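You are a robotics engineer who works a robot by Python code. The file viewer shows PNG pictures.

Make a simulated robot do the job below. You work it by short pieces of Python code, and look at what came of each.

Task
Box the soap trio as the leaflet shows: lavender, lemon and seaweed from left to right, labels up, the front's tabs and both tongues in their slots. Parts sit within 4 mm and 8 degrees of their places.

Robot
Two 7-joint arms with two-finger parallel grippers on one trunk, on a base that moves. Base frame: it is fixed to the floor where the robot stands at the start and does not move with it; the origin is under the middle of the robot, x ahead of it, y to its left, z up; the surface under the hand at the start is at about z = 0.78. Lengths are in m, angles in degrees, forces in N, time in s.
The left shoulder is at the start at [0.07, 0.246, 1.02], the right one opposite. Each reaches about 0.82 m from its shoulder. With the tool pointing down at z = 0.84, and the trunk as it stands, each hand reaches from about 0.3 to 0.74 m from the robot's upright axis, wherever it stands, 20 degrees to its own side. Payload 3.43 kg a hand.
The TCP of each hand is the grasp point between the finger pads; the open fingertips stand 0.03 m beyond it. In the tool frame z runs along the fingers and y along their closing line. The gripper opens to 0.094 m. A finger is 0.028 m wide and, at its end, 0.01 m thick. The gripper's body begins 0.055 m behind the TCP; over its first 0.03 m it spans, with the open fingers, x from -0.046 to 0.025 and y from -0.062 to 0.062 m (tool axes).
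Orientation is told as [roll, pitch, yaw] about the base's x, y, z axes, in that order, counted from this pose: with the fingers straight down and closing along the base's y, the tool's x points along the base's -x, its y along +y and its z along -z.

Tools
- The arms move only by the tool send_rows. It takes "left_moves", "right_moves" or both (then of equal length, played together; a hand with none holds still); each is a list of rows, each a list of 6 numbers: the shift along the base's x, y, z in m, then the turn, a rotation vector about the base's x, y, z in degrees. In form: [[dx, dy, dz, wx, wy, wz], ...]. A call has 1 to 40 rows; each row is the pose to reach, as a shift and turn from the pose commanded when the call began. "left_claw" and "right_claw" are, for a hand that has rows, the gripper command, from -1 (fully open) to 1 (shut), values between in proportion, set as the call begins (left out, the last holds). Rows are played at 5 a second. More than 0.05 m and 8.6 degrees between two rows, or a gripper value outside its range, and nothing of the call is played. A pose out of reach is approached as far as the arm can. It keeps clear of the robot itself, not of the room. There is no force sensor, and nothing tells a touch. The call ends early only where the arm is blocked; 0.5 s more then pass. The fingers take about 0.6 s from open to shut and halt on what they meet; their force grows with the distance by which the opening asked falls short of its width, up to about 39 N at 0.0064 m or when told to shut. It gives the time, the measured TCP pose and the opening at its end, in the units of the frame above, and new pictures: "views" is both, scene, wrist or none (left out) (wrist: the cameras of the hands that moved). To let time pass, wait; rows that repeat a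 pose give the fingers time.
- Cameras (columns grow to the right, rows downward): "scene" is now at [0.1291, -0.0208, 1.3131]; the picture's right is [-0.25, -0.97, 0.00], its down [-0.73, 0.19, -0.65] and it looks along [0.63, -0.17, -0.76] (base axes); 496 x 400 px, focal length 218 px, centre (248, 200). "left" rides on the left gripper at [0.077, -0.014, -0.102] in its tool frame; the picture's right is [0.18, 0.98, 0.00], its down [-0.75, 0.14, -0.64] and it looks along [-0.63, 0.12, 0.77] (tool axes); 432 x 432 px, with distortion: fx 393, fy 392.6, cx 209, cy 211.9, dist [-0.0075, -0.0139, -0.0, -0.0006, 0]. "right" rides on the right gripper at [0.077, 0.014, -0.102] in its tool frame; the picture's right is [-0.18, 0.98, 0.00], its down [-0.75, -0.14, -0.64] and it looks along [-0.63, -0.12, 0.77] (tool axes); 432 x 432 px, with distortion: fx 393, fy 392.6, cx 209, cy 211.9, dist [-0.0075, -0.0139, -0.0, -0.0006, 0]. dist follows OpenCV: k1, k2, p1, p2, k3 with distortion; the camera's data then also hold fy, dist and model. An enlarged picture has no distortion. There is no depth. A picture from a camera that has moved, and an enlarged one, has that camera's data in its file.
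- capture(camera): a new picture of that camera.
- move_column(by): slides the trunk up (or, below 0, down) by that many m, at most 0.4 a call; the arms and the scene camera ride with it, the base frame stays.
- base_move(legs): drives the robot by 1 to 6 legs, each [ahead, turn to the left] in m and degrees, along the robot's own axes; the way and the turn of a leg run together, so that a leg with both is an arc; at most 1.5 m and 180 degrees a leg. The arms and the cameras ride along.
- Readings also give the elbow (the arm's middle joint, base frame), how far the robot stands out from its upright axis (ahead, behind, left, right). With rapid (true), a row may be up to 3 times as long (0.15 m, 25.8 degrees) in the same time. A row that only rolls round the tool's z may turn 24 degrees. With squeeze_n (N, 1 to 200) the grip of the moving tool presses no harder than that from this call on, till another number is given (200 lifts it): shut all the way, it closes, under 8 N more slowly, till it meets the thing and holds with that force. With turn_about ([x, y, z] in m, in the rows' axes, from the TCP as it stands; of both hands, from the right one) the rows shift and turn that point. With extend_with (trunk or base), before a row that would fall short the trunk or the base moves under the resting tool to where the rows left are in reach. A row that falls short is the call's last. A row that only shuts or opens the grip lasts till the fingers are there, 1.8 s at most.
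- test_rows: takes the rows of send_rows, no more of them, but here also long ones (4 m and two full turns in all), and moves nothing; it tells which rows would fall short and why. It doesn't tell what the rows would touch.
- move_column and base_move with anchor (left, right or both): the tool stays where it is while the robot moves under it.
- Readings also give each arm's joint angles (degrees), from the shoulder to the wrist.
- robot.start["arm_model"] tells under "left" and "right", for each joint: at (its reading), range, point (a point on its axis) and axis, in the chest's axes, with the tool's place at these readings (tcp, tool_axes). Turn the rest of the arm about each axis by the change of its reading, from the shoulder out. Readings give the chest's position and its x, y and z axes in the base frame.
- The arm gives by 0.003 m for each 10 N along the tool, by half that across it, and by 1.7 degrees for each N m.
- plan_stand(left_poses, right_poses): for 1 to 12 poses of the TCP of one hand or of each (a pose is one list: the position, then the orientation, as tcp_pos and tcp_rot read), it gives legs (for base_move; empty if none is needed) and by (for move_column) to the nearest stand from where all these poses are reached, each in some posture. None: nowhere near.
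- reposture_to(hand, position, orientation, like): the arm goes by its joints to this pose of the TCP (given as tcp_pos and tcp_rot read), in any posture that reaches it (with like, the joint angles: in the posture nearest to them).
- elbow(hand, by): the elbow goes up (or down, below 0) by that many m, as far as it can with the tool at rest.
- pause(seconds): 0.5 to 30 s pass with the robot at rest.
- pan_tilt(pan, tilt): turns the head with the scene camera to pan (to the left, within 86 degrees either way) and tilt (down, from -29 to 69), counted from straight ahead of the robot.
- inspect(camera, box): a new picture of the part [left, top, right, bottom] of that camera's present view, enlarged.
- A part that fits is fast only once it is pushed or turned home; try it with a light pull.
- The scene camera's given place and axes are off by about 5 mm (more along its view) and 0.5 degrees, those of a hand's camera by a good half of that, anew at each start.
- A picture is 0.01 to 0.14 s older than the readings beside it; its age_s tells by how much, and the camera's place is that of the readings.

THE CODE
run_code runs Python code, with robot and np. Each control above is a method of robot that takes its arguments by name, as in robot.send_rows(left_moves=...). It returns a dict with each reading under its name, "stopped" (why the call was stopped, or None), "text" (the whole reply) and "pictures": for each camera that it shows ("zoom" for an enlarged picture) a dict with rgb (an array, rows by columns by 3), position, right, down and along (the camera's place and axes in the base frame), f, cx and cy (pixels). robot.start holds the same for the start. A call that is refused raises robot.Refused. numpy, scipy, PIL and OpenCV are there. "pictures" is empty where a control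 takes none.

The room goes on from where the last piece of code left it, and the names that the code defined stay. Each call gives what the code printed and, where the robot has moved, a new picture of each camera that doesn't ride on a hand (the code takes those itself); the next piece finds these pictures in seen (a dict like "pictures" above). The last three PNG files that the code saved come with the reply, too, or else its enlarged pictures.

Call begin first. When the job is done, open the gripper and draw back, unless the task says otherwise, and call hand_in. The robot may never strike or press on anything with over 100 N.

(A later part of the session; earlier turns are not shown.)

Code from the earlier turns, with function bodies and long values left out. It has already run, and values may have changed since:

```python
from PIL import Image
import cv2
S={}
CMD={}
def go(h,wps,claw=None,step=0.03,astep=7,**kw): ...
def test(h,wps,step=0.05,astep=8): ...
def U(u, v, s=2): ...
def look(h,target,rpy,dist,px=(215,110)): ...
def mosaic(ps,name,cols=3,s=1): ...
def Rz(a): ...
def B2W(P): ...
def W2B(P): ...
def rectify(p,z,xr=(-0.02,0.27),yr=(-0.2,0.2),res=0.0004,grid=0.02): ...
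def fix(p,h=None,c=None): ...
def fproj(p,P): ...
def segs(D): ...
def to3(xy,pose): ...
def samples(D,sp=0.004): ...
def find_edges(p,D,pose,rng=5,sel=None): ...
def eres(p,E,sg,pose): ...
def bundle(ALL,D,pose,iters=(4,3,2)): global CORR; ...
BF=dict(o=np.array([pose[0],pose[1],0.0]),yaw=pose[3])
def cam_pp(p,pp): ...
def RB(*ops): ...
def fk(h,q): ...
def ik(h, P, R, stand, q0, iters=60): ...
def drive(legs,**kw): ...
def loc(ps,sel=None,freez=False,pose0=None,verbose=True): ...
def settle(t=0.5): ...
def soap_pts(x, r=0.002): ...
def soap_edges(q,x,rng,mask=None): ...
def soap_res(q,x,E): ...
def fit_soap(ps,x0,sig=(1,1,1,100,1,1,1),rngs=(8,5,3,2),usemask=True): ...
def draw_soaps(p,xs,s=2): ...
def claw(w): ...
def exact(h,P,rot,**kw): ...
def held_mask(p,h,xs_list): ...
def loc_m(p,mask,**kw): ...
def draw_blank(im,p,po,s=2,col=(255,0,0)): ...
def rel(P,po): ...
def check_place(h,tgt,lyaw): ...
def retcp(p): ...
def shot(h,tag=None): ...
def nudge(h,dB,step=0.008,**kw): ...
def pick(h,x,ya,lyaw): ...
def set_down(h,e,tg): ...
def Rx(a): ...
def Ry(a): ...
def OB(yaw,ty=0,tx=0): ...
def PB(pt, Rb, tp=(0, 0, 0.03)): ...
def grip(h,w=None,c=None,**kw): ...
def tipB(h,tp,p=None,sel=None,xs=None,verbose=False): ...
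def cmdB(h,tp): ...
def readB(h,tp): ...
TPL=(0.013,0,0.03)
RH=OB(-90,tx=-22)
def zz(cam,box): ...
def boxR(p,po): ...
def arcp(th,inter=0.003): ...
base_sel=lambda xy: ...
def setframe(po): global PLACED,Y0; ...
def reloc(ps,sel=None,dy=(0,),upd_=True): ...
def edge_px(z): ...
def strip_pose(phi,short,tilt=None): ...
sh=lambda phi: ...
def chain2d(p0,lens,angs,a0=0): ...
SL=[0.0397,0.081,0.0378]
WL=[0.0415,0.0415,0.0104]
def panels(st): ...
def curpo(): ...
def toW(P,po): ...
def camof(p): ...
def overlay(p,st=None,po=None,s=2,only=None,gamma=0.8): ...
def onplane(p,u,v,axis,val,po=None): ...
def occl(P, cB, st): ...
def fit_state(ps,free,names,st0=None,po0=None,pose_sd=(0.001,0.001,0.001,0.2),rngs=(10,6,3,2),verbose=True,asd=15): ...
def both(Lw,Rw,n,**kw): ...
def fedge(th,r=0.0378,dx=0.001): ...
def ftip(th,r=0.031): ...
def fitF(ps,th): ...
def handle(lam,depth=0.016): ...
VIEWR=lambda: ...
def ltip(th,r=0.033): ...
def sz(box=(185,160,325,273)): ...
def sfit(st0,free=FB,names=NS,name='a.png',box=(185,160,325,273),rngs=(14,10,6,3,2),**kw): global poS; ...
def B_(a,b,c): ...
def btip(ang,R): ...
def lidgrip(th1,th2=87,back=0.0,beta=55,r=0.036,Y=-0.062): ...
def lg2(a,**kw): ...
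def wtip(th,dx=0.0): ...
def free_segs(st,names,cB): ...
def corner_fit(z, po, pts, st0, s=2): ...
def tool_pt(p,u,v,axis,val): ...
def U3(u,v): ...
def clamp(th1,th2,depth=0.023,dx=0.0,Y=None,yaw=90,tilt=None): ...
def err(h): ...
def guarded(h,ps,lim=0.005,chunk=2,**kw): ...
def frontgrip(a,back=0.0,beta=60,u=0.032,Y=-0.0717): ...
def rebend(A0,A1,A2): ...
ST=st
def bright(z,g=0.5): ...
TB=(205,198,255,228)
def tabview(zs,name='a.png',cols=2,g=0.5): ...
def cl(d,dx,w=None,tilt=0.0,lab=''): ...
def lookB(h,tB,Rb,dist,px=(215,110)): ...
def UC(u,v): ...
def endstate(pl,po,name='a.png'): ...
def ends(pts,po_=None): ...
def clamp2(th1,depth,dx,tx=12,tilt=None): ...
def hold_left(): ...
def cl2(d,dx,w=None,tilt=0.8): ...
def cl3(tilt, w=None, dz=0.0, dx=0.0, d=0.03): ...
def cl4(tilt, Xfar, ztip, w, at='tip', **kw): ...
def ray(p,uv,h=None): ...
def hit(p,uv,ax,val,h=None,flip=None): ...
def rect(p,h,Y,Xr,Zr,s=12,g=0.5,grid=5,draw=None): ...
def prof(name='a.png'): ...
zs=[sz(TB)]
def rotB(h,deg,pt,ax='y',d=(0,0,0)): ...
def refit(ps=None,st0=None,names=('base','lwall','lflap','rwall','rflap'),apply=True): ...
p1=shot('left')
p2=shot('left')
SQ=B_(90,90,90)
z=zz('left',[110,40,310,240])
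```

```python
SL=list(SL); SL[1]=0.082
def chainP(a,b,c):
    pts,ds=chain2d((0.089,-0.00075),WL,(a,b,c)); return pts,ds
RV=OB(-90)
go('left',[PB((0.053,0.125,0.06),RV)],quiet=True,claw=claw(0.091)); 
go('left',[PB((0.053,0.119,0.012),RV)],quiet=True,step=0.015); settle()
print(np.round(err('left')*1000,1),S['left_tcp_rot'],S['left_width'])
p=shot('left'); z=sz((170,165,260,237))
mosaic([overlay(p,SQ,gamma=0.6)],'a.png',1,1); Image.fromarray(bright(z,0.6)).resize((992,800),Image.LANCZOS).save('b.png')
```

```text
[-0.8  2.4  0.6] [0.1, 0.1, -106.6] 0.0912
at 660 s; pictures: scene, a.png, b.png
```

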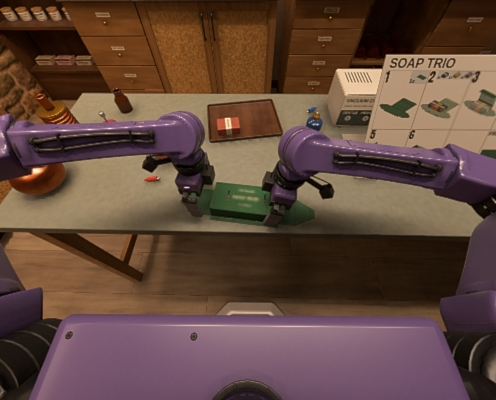

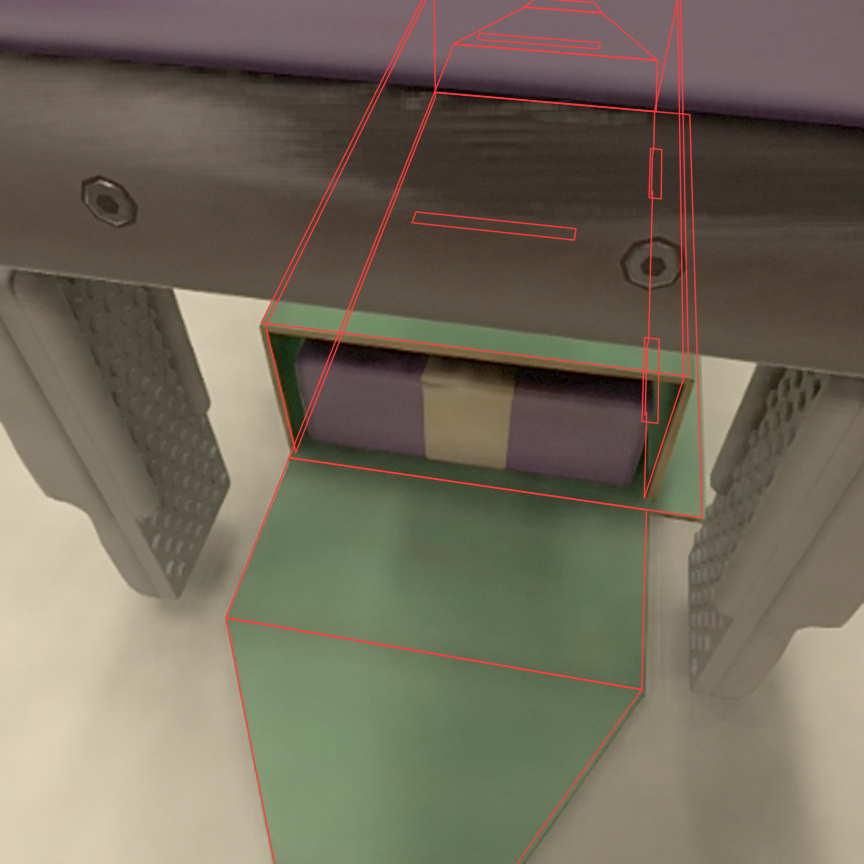

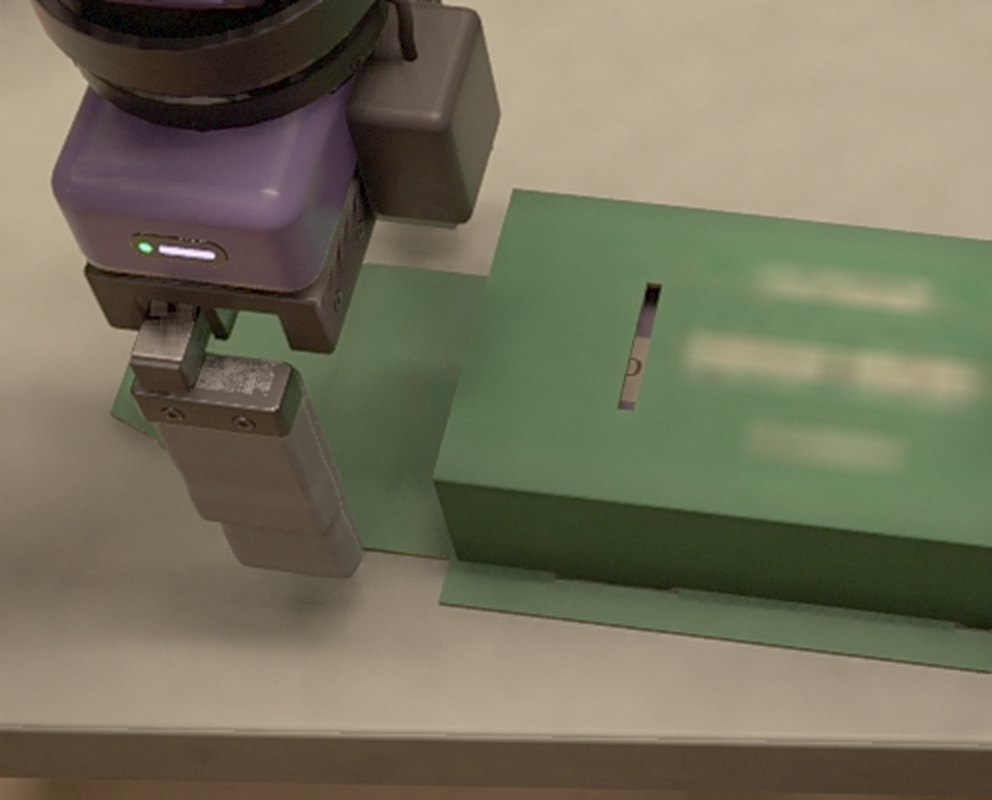

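```python
q=dict(p)
def hitp(p,uv,ax,val,flip=None):
    # for full wrist pictures (small distortion ignored)
    return hit(p,uv,ax,val,p['h'],flip)
print(hitp(p,(178,598),2,0.011,2),hitp(p,(230,485),2,0.011,2),hitp(p,(692,690),2,0.011,2), hitp(p,(227,618),2,0,2),hitp(p,(642,689),2,0,2))
for zt in (0.003,0.0005,-0.001):
    go('left',[PB((0.0535,0.117,zt),RV)],quiet=True,step=0.004); settle(); print(zt,np.round(err('left')*1000,1),S['left_tcp_rot'])
z1=zz('left',[60,60,140,140]); z2=zz('left',[290,100,370,180]); mosaic([bright(z2,0.6),bright(z1,0.6)],'a.png',2,1.5)
```

```text
[ 99.9 133.   11. ] [ 99.6 106.2  11. ] [  5.4 133.8  11. ] [ 93.7 130.4   0. ] [ 12.  130.2   0. ]
0.003 [-0.8  1.3  0.3] [-0.1, 0.1, -106.7]
0.0005 [-0.6  1.3  1.4] [0.1, 0.0, -106.5]
-0.001 [-0.8  0.4  0.8] [0.1, 0.1, -106.6]
at 664 s; pictures: scene, a.png
```

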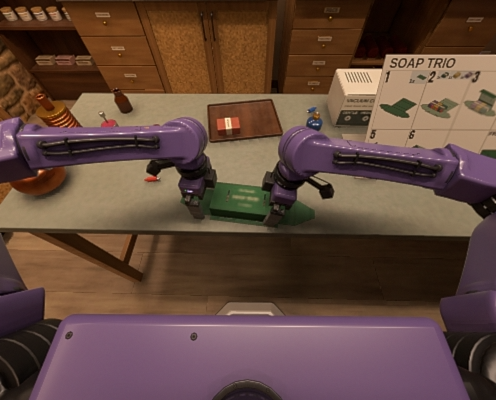

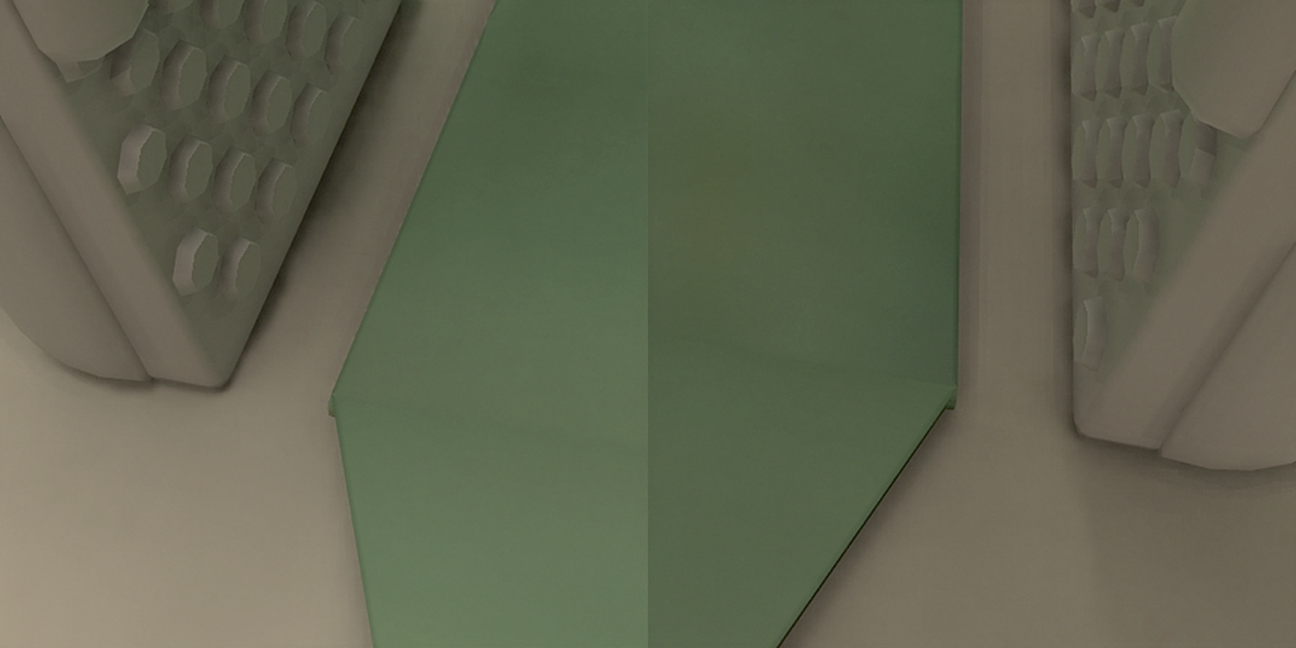

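```python
go('left',[PB((0.0537,0.117,-0.0025),RV)],quiet=True,step=0.004); settle(); print(np.round(err('left')*1000,1))
grip('left',w=0.085,quiet=True); settle(); print(S['left_width'],np.round(err('left')*1000,1))
grip('left',w=0.0795,quiet=True); settle(); print(S['left_width'],np.round(err('left')*1000,1))
z1=zz('left',[60,60,160,160]); z2=zz('left',[270,90,370,190])
def wallP(a,r=0.028,dz=-0.0015,R=RV,s=1,X=0.0537): return PB((X,s*(0.089+r*np.cos(np.radians(a))),r*np.sin(np.radians(a))+dz),R)
go('left',[wallP(a) for a in (3,6,10,15)],quiet=True); settle(); print(S['left_width'],np.round(err('left')*1000,1))
p=shot('left'); mosaic([bright(z2,0.6),bright(z1,0.6),bright(p,0.6)],'a.png',3,1.2)
z=sz((170,165,260,237)); Image.fromarray(bright(z,0.6)).resize((992,800),Image.LANCZOS).save('b.png')
```

```text
[-0.9  0.5  2.1]
0.085 [-0.8  0.5  2.1]
0.0812 [-0.9  0.5  2.1]
0.0806 [-0.7  0.6  0.7]
at 669 s; pictures: scene, a.png, b.png
```

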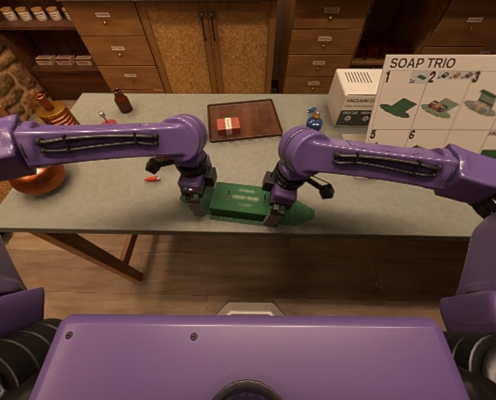

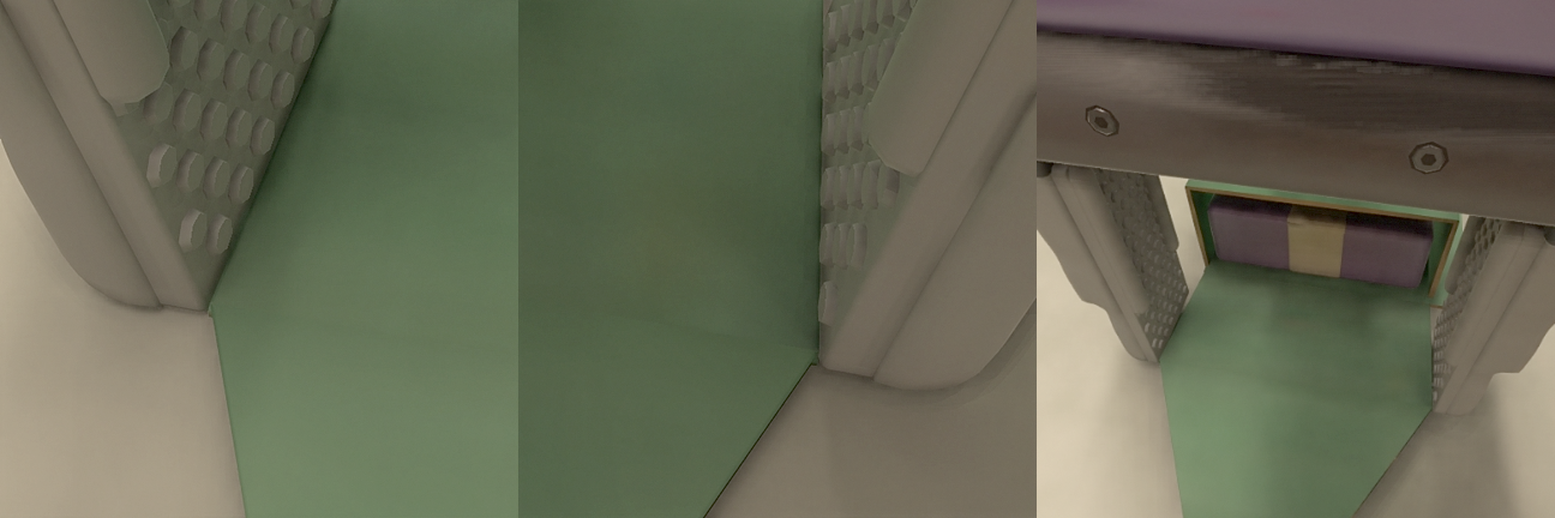

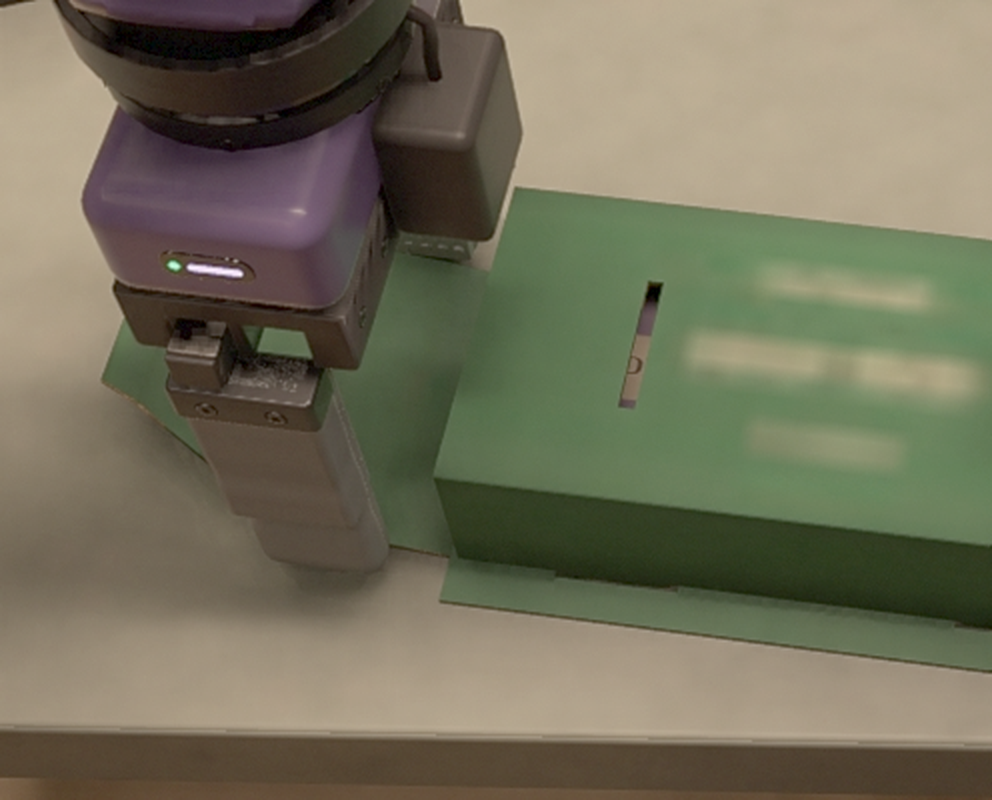

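```python
def wallC(a,r=0.040,R=RV,s=1,X=0.0537,dz=-0.0015): return PB((X,s*(0.089+r*np.cos(np.radians(a))-0.0135),r*np.sin(np.radians(a))+dz),R)
guarded('left',[wallC(a) for a in (13,17,21,25,29,33,37,41,44)],lim=0.004,chunk=3); settle(3.0); print(S['left_width'])
p=shot('left'); 
st,_=fit_state([p],[('l',0)],['lwall','lflap','ltongue'],st0={'b':[90,90,90],'l':[44,0,0],'r':[0,0,0]},pose_sd=(0.001,0.001,0.001,0.1))
mosaic([overlay(p,st,gamma=0.6)],'a.png',1,1)
z=sz((170,165,260,237)); Image.fromarray(bright(z,0.6)).resize((992,800),Image.LANCZOS).save('b.png')
```

```text
left err [-0.1  1.4 -0. ] w 0.0806
0.0806
fit {'b': [90, 90, 90], 'l': [44.5, 0.0, 0.0], 'r': [0, 0, 0]} inl 27 / 33 shift [0.2 2.  1.2] dyaw -0.06
at 675 s; pictures: scene, a.png, b.png
```

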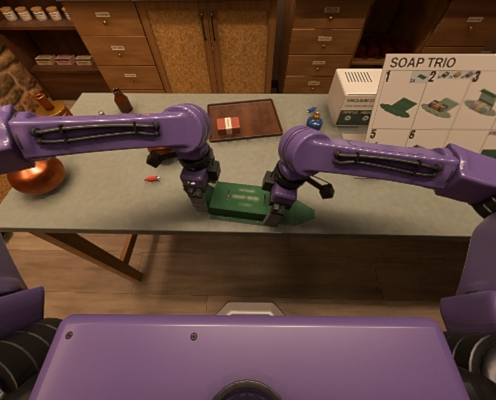

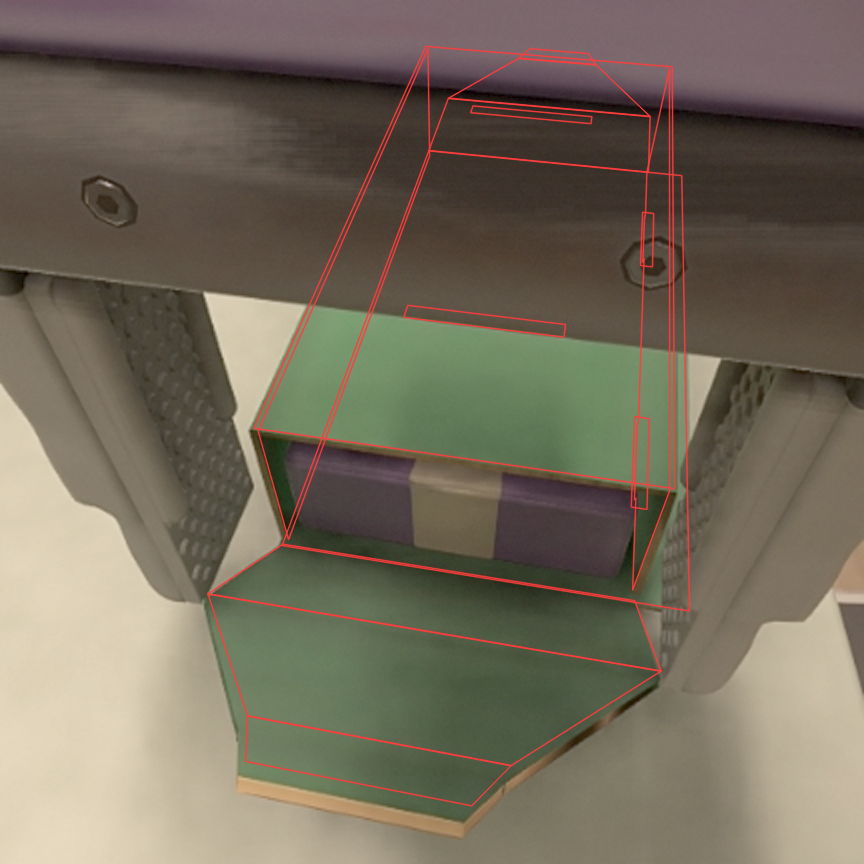

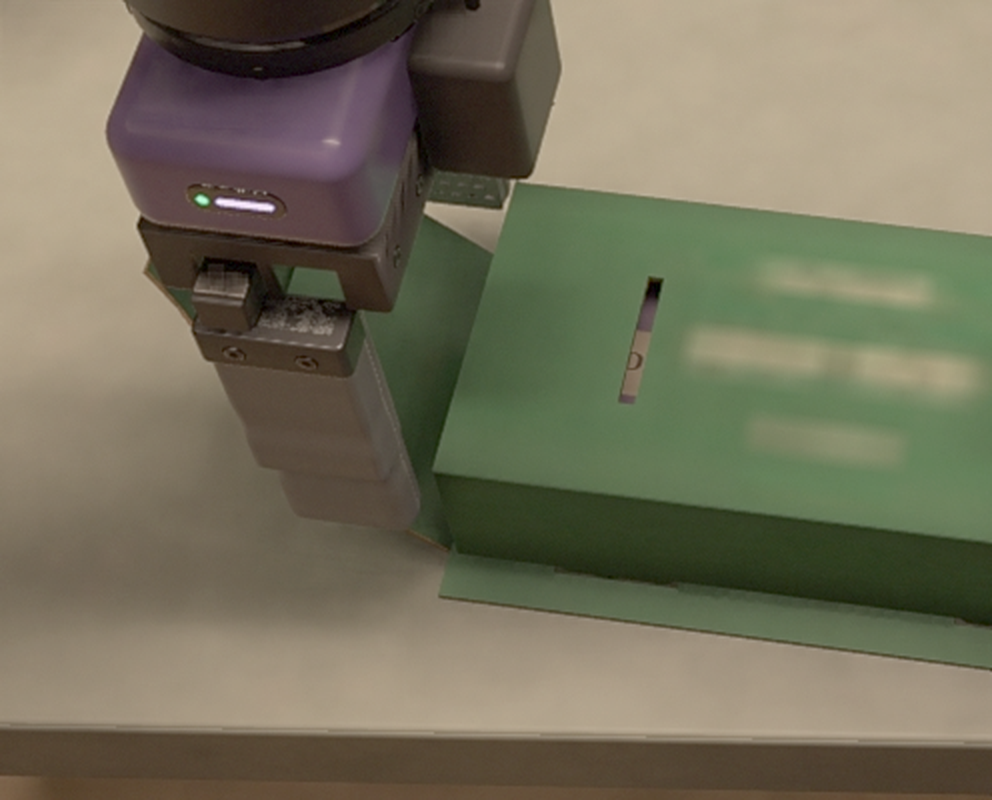

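```python
settle(1.5); grip('left',w=0.092,quiet=True); settle()
p=CMD['left']; nudge('left',(0,0.005,0.07),step=0.025,quiet=True)
def tongP(a,b,c,d,s=1,off=0.0,phi=None,X=0.053):
    # fingertip centre d beyond crease C along the tongue; off toward the inner side; tool along the tongue (or phi)
    pts,ds=chainP(a,b,c); t=ds[2]; n=np.array([-t[1],t[0]]); q=pts[2]+t*d+n*off; phi=a+b+c if phi is None else phi
    return PB((X,s*q[0],q[1]),OB(0,tx=s*(phi-90)),(0,0,0.031))
W1=PB((0.053,0.19,0.11),OB(-45,tx=-25)); W2=tongP(30,0,0,0.04,phi=36)
print(test('left',[W1,W2]))
print(test('left',[W1,W2,tongP(30,0,0,0.004),tongP(15,50,0,0.004),tongP(0,125,-10,0.004),tongP(0,0,90,0.004),tongP(0,0,120,0.004)]))
```

```text
every row is in reach
{'stopped': None, 'text': 'every row is in reach', 'every row is in reach': '', 'pictures': {}}
every row is in reach
{'stopped': None, 'text': 'every row is in reach', 'every row is in reach': '', 'pictures': {}}
at 679 s; pictures: scene
```

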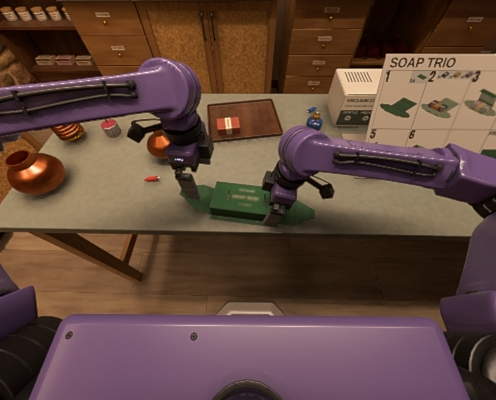

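```python
go('left',[PB((0.053,0.16,0.12),OB(-70,tx=-10)),W1],quiet=True,claw=claw(0.03)); print(S['left_elbow'] if 'left_elbow' in S else [k for k in S])
go('left',[PB((0.053,0.20,0.11),OB(0,tx=-45)),tongP(30,0,0,0.04,phi=36)],quiet=True); settle(); print(S.get('left_elbow'),np.round(err('left')*1000,1))
def LS(a,b,c): return {'b':[90,90,90],'l':[a,b,c],'r':list(ST['r'])}
p=shot('left'); 
st,_=fit_state([p],[('l',0),('l',1)],['lwall','lflap','ltongue','base'],st0=LS(28,0,0),pose_sd=(0.0005,0.0005,0.0005,0.1))
mosaic([overlay(p,st,gamma=0.6),cv2.resize(bright(p,0.6),None,fx=2,fy=2)],'a.png',2,0.9)
```

```text
[0.3011, 0.4609, 1.0712]
[0.2764, 0.4819, 1.0221] [-0.9  0.1 -0.6]
fit {'b': [90, 90, 90], 'l': [24.9, 0.6, 0.0], 'r': [0, 0, 0]} inl 33 / 34 shift [0.7 0.2 0.5] dyaw -0.12
at 684 s; pictures: scene, a.png
```

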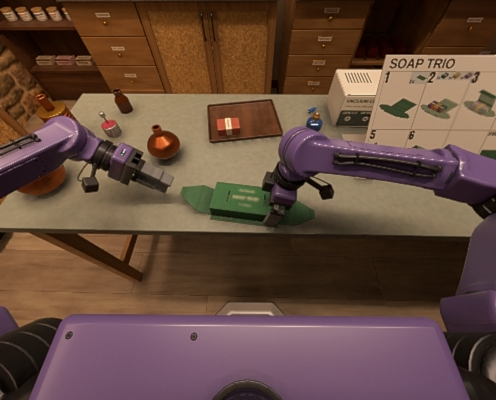

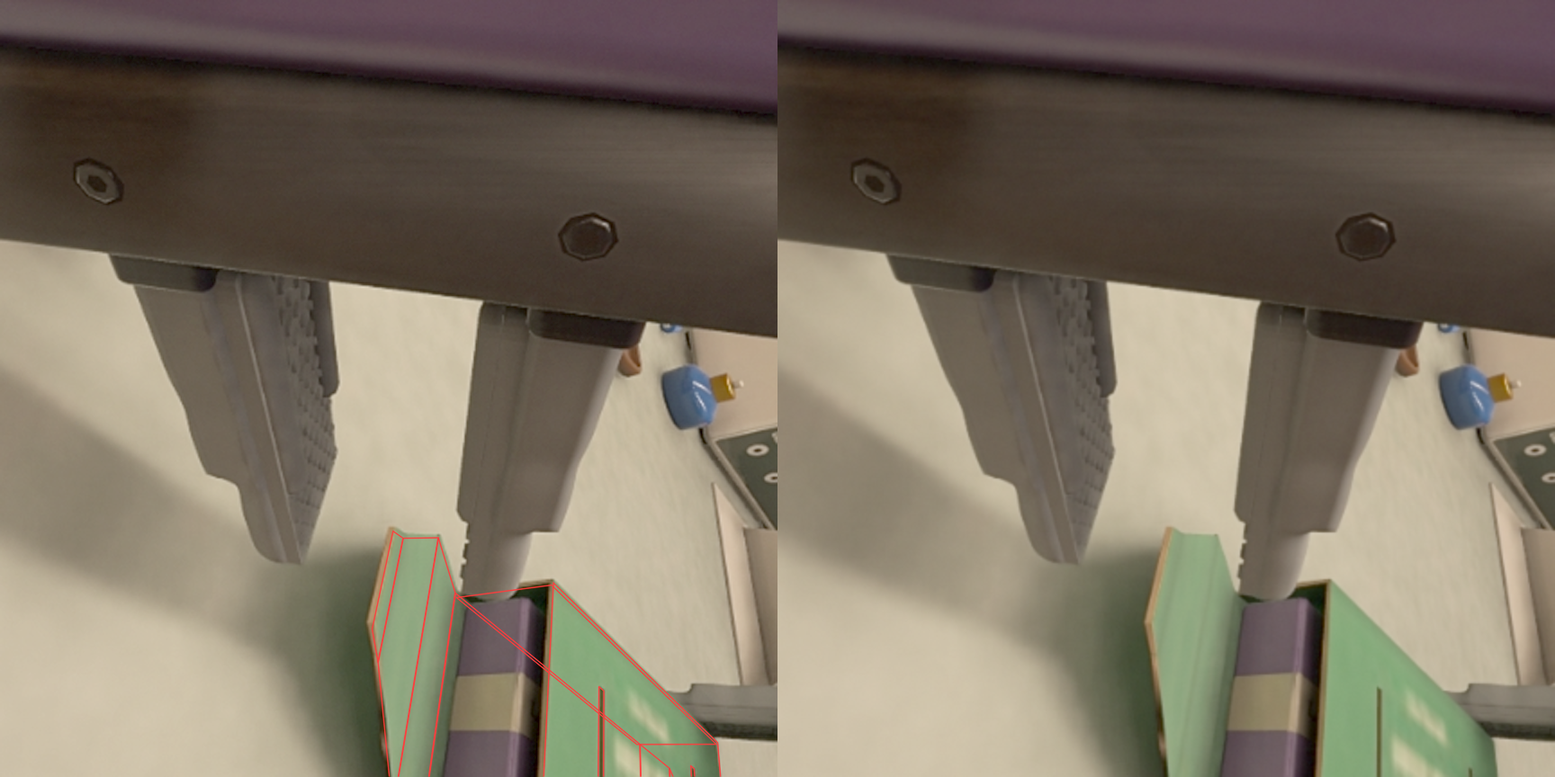

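```python
go('left',[tongP(25.2,0,0,0.02,phi=32,X=0.0537)],quiet=True,step=0.015,claw=claw(0.016))
go('left',[tongP(25.2,0,0,0.0042,phi=32,X=0.0537)],quiet=True,step=0.008); settle(); print(np.round(err('left')*1000,1),S['left_width'])
TZ=[150,60,290,200]
def tz(st=None,name='a.png',box=None,h='left'):
    z=zz(h,box or TZ); z['h']=h
    ims=[cv2.resize(bright(z,0.6),None,fx=2,fy=2,interpolation=cv2.INTER_CUBIC)]
    if st: ims.append(overlay(z,st,gamma=0.6))
    mosaic(ims,name,len(ims),0.9); return z
z=tz(LS(25.2,0,0))
```

```text
[-1.2  1.3  1.7] 0.0161
at 686 s; pictures: scene, a.png
```

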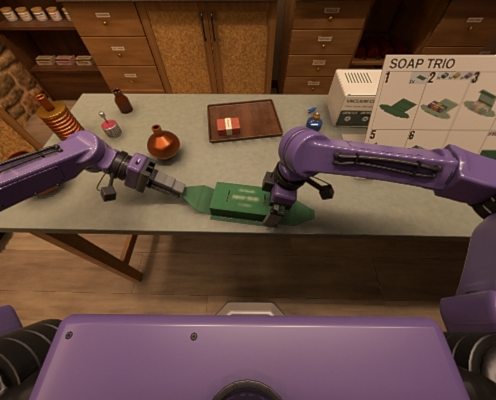

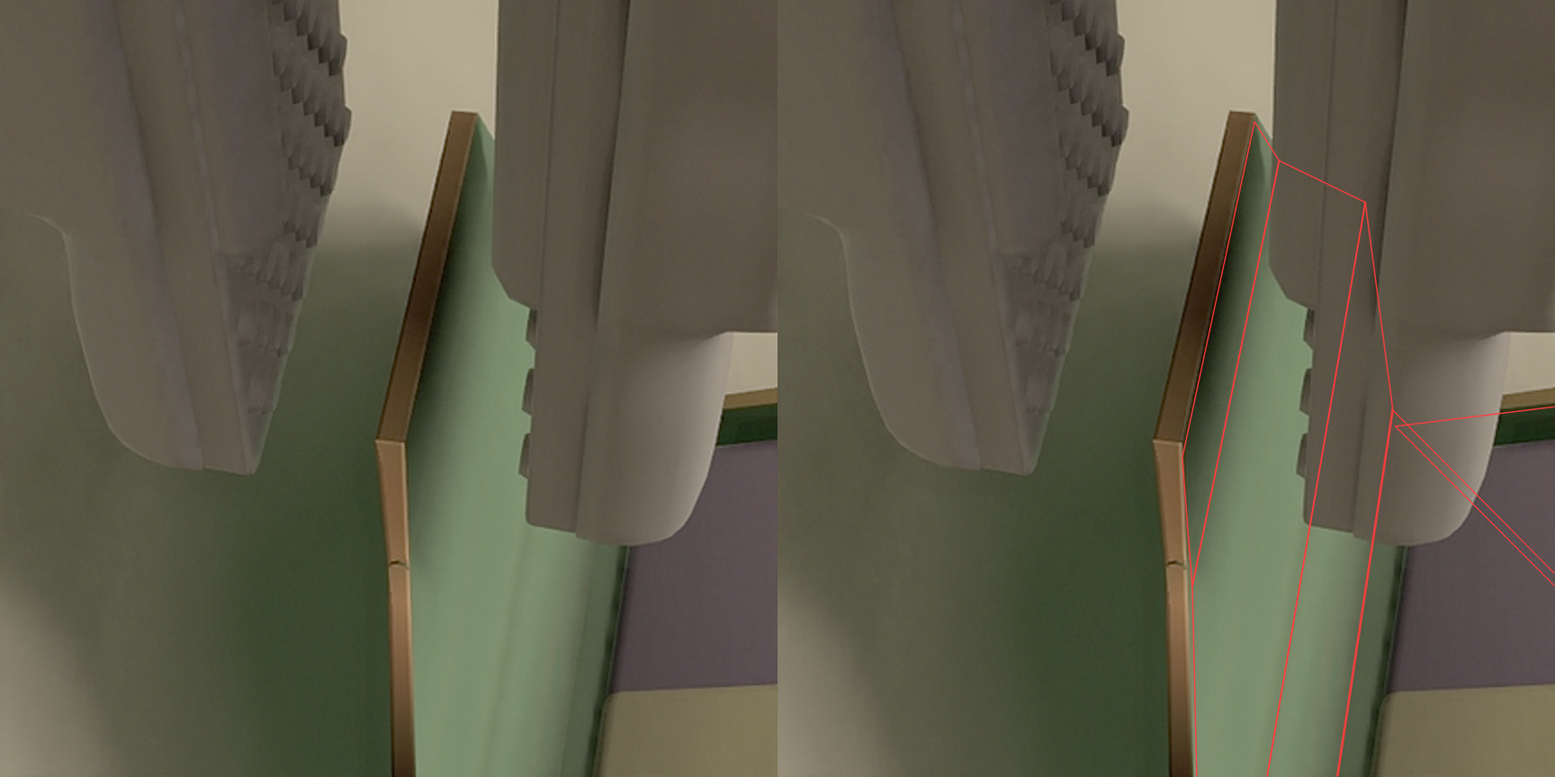

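```python
grip('left',c=1,squeeze_n=15,quiet=True); settle(); print(S['left_width'],np.round(err('left')*1000,1))
z=tz(None,'a.png',[160,70,260,170])
z=sz((165,172,215,212)); Image.fromarray(bright(z,0.6)).resize((992,800),Image.LANCZOS).save('b.png')
```

```text
0.0011 [-1.5  1.2  2.1]
at 688 s; pictures: scene, a.png, b.png
```

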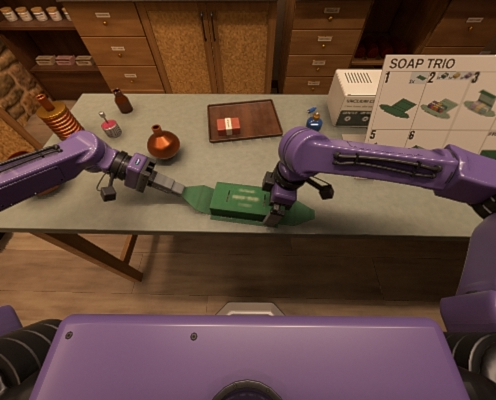

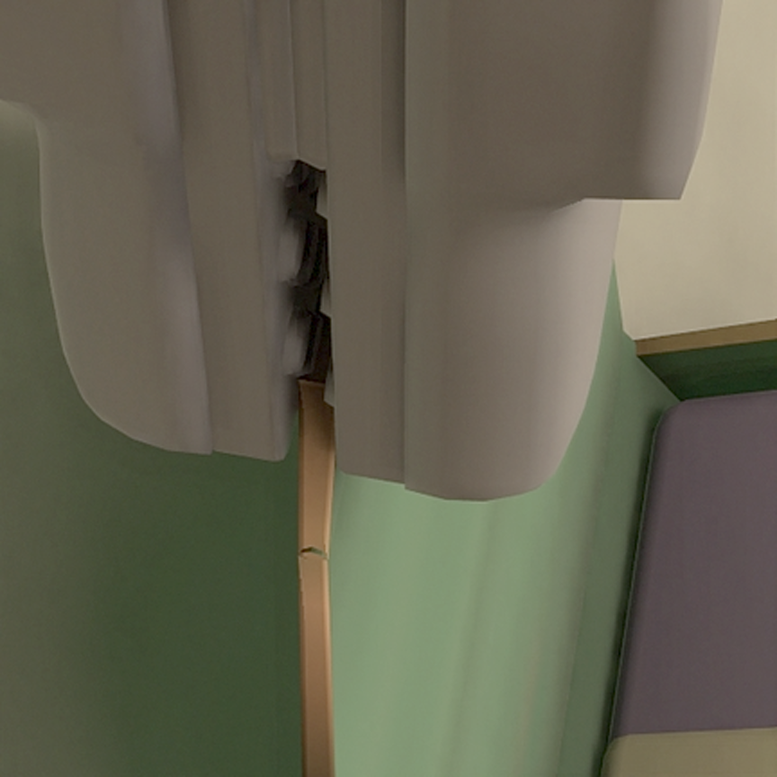

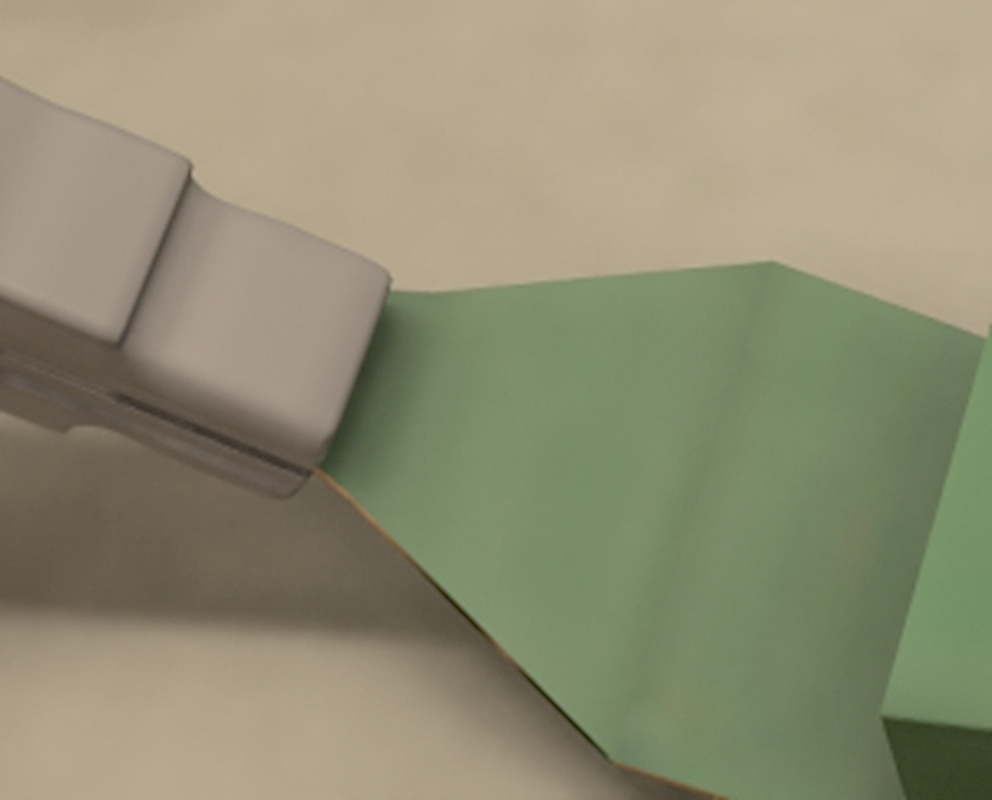

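```python
grip('left',w=0.008,quiet=True,squeeze_n=200); 
go('left',[tongP(25.2,0,0,0.0027,phi=30,X=0.054)],quiet=True,step=0.008); settle(); print(np.round(err('left')*1000,1))
grip('left',c=1,squeeze_n=30,quiet=True); settle(); print(S['left_width'],np.round(err('left')*1000,1))
z=sz((165,172,215,212)); Image.fromarray(bright(z,0.6)).resize((992,800),Image.LANCZOS).save('b.png')
BIAS={'left':np.array([-0.001,0.001,0.001]),'right':np.array([0.001,0.001,0.001])}
def tP(a,b,c,d=0.004,h='left'):
    P=tongP(a,b,c,d,s=1 if h=='left' else -1); return (P[0]-Rz(BF['yaw'])@BIAS[h],P[1])
def lin(keys,step=6):
    out=[]
    for k0,k1 in zip(keys[:-1],keys[1:]):
        k0=np.array(k0,float);k1=np.array(k1,float); n=int(np.ceil(max(np.abs(k1-k0).max(),abs((k1-k0).sum()))/step))
        out+=[tuple(k0+(k1-k0)*(i+1)/n) for i in range(n)]
    return out
guarded('left',[tP(*k) for k in lin([(25,0,5),(22,20,3),(14,50,0),(8,80,-4)])],lim=0.005,chunk=4); settle()
p=shot('left'); z=zz('left',[140,40,300,200]); z['h']='left'; mosaic([overlay(p,LS(8,80,-4),gamma=0.6),overlay(z,LS(8,80,-4),gamma=0.6)],'a.png',2,0.9)
```

```text
[-0.6  3.   0.4]
0.0009 [-0.7  3.1  0.2]
left err [0.6 1.2 0.4] w 0.0006
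at 697 s; pictures: scene, b.png, a.png
```

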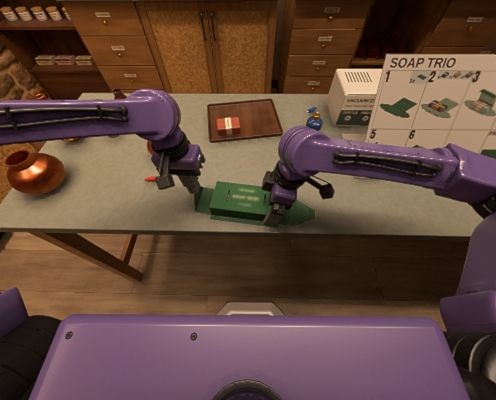

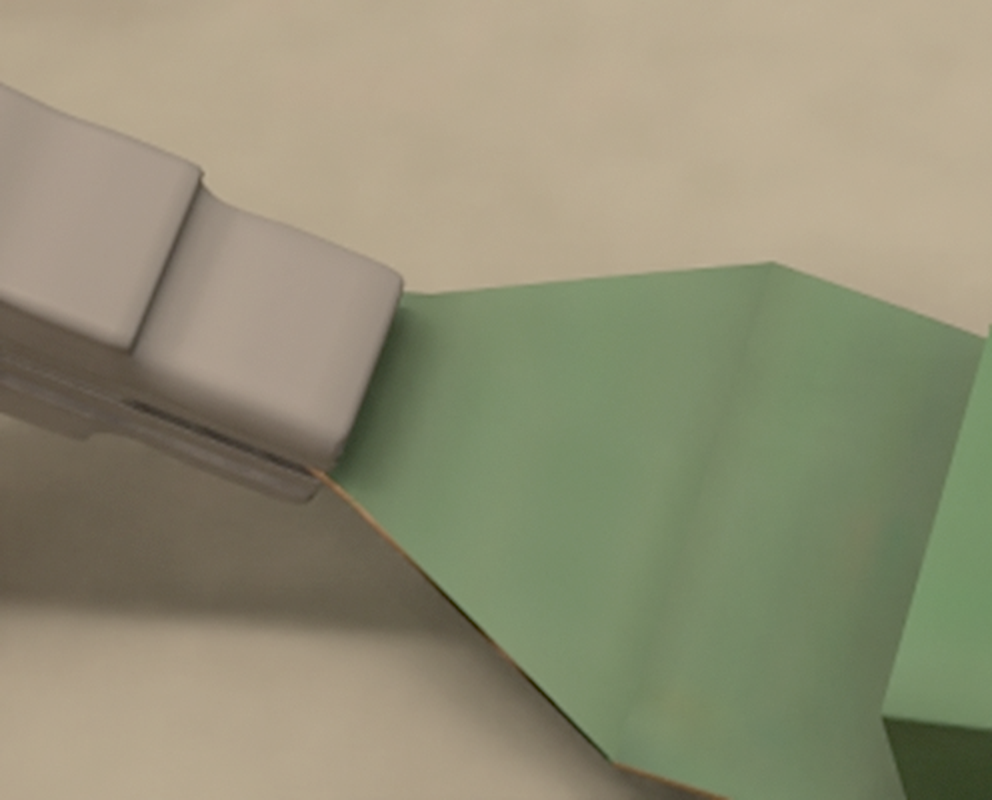

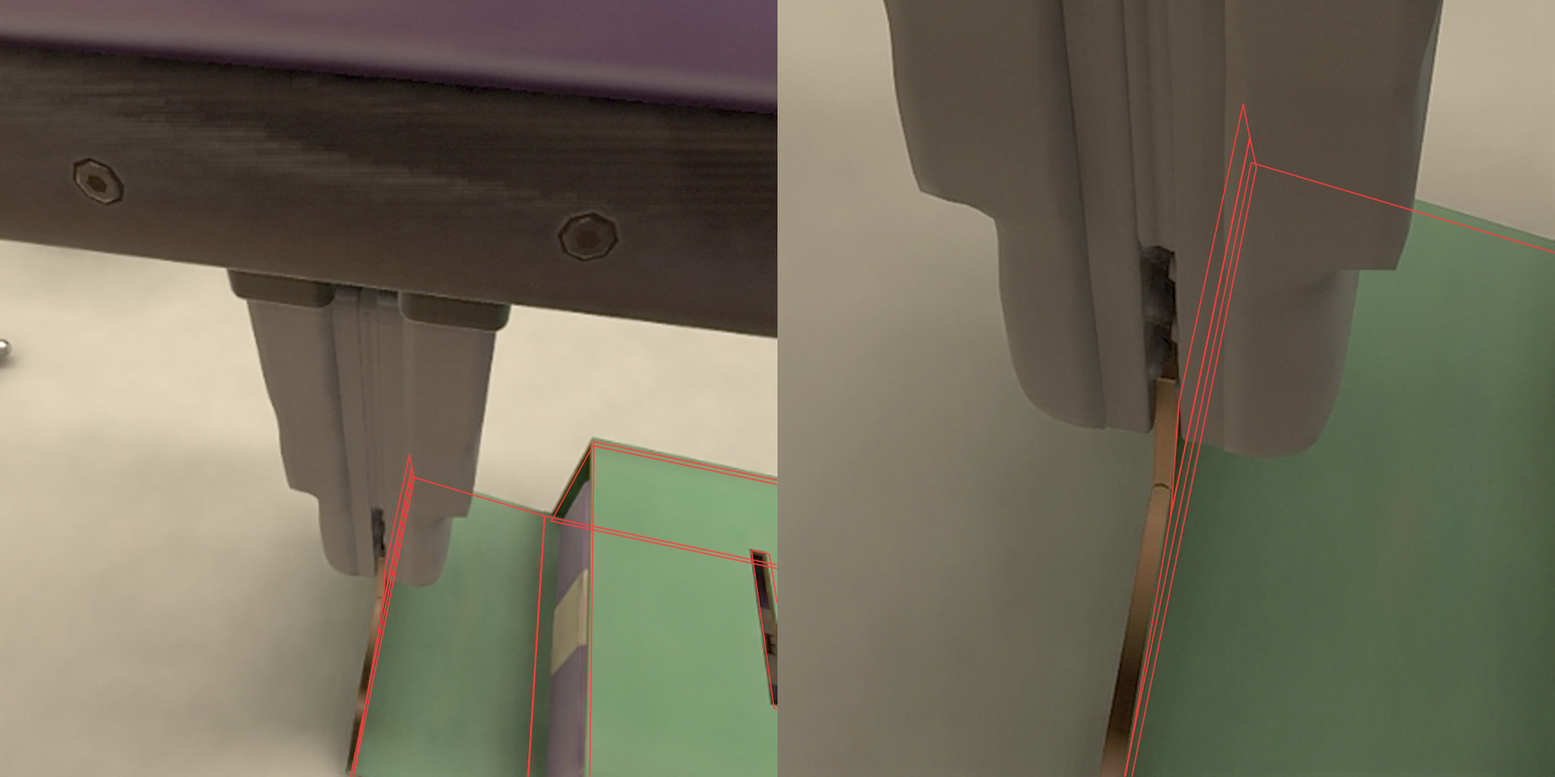

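```python
guarded('left',[tP(*k,d=0.0053) for k in lin([(8,80,-4),(4,105,-8),(2,125,-12)])],lim=0.005,chunk=4); settle()
p=shot('left'); z=zz('left',[140,40,300,200]); z['h']='left'; z0=sz((170,165,260,237))
st,_=fit_state([p],[('l',0),('l',1)],['lwall','lflap','base'],st0=LS(2,125,-12),pose_sd=(0.0005,0.0005,0.0005,0.1))
mosaic([overlay(p,st,gamma=0.6),overlay(z,st,gamma=0.6)],'a.png',2,0.9); Image.fromarray(bright(z0,0.6)).save('b.png')
guarded('left',[tP(*k,d=0.0053) for k in lin([(2,125,-12),(4,100,-5),(5,85,0)])],lim=0.005,chunk=4)
```

```text
left err [-0.1  0.2 -0.1] w 0.0007
fit {'b': [90, 90, 90], 'l': [7.7, 121.9, -12.0], 'r': [0, 0, 0]} inl 8 / 8 shift [0. 0. 0.] dyaw -0.00
left err [0.6 0.2 1.4] w 0.0007
at 704 s; pictures: scene, a.png, b.png
```

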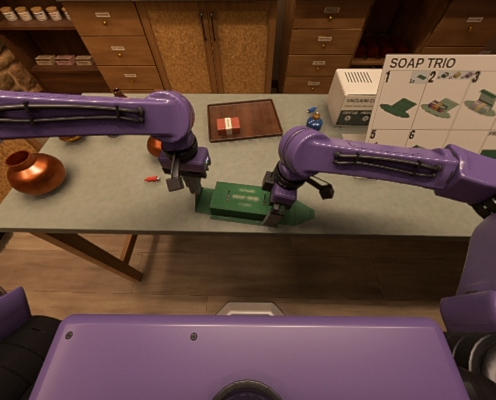

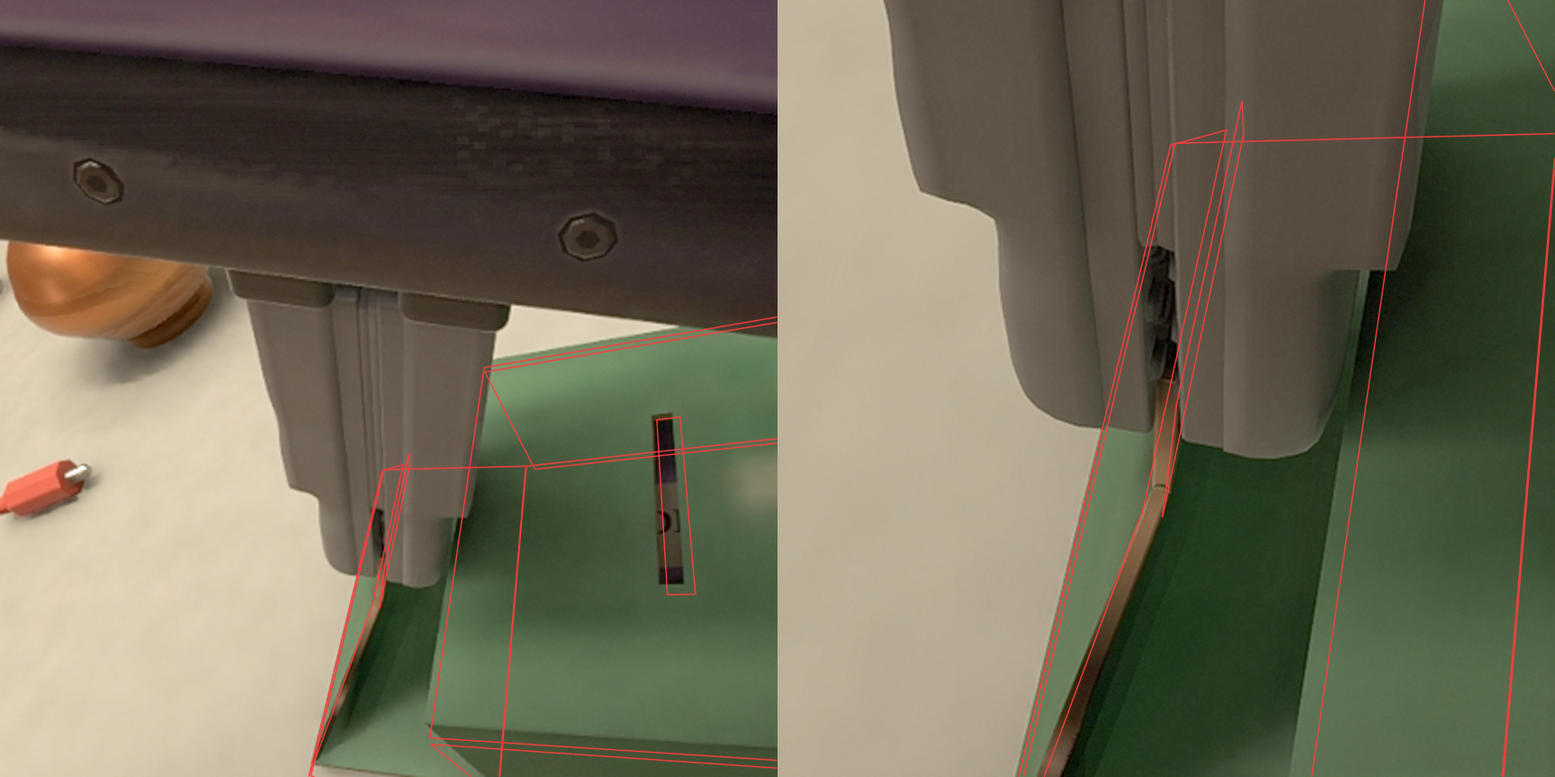

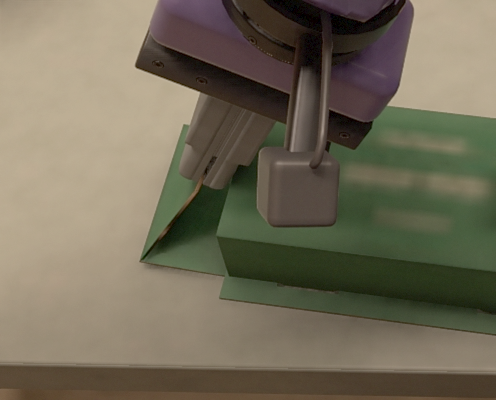

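```python
guarded('left',[tP(*k,d=0.0053) for k in lin([(5,85,0),(4,45,42),(3,22,68),(2,14,85)])],lim=0.004,chunk=3); settle()
def look(st0,fit=True,box=(140,40,300,200),h='left',sb=(165,165,255,237)):
    p=shot(h); z=zz(h,list(box)); z['h']=h; z0=sz(sb); k=h[0]; st=st0
    if fit: st,_=fit_state([p],[(k,0),(k,1)],[k+'wall',k+'flap','base'],st0=st0,pose_sd=(0.0005,0.0005,0.0005,0.1))
    mosaic([overlay(p,st,gamma=0.6),cv2.resize(bright(z,0.6),None,fx=2,fy=2,interpolation=cv2.INTER_CUBIC)],'a.png',2,0.9); Image.fromarray(bright(z0,0.6)).resize((992,800),Image.LANCZOS).save('b.png'); return st
st=look(LS(2,14,85))
```

```text
left err [-1.1  1.2  2. ] w 0.0007
fit {'b': [90, 90, 90], 'l': [0.4, 21.8, 85.0], 'r': [0, 0, 0]} inl 23 / 26 shift [ 0.8 -0.7  1.1] dyaw -0.07
at 710 s; pictures: scene, a.png, b.png
```

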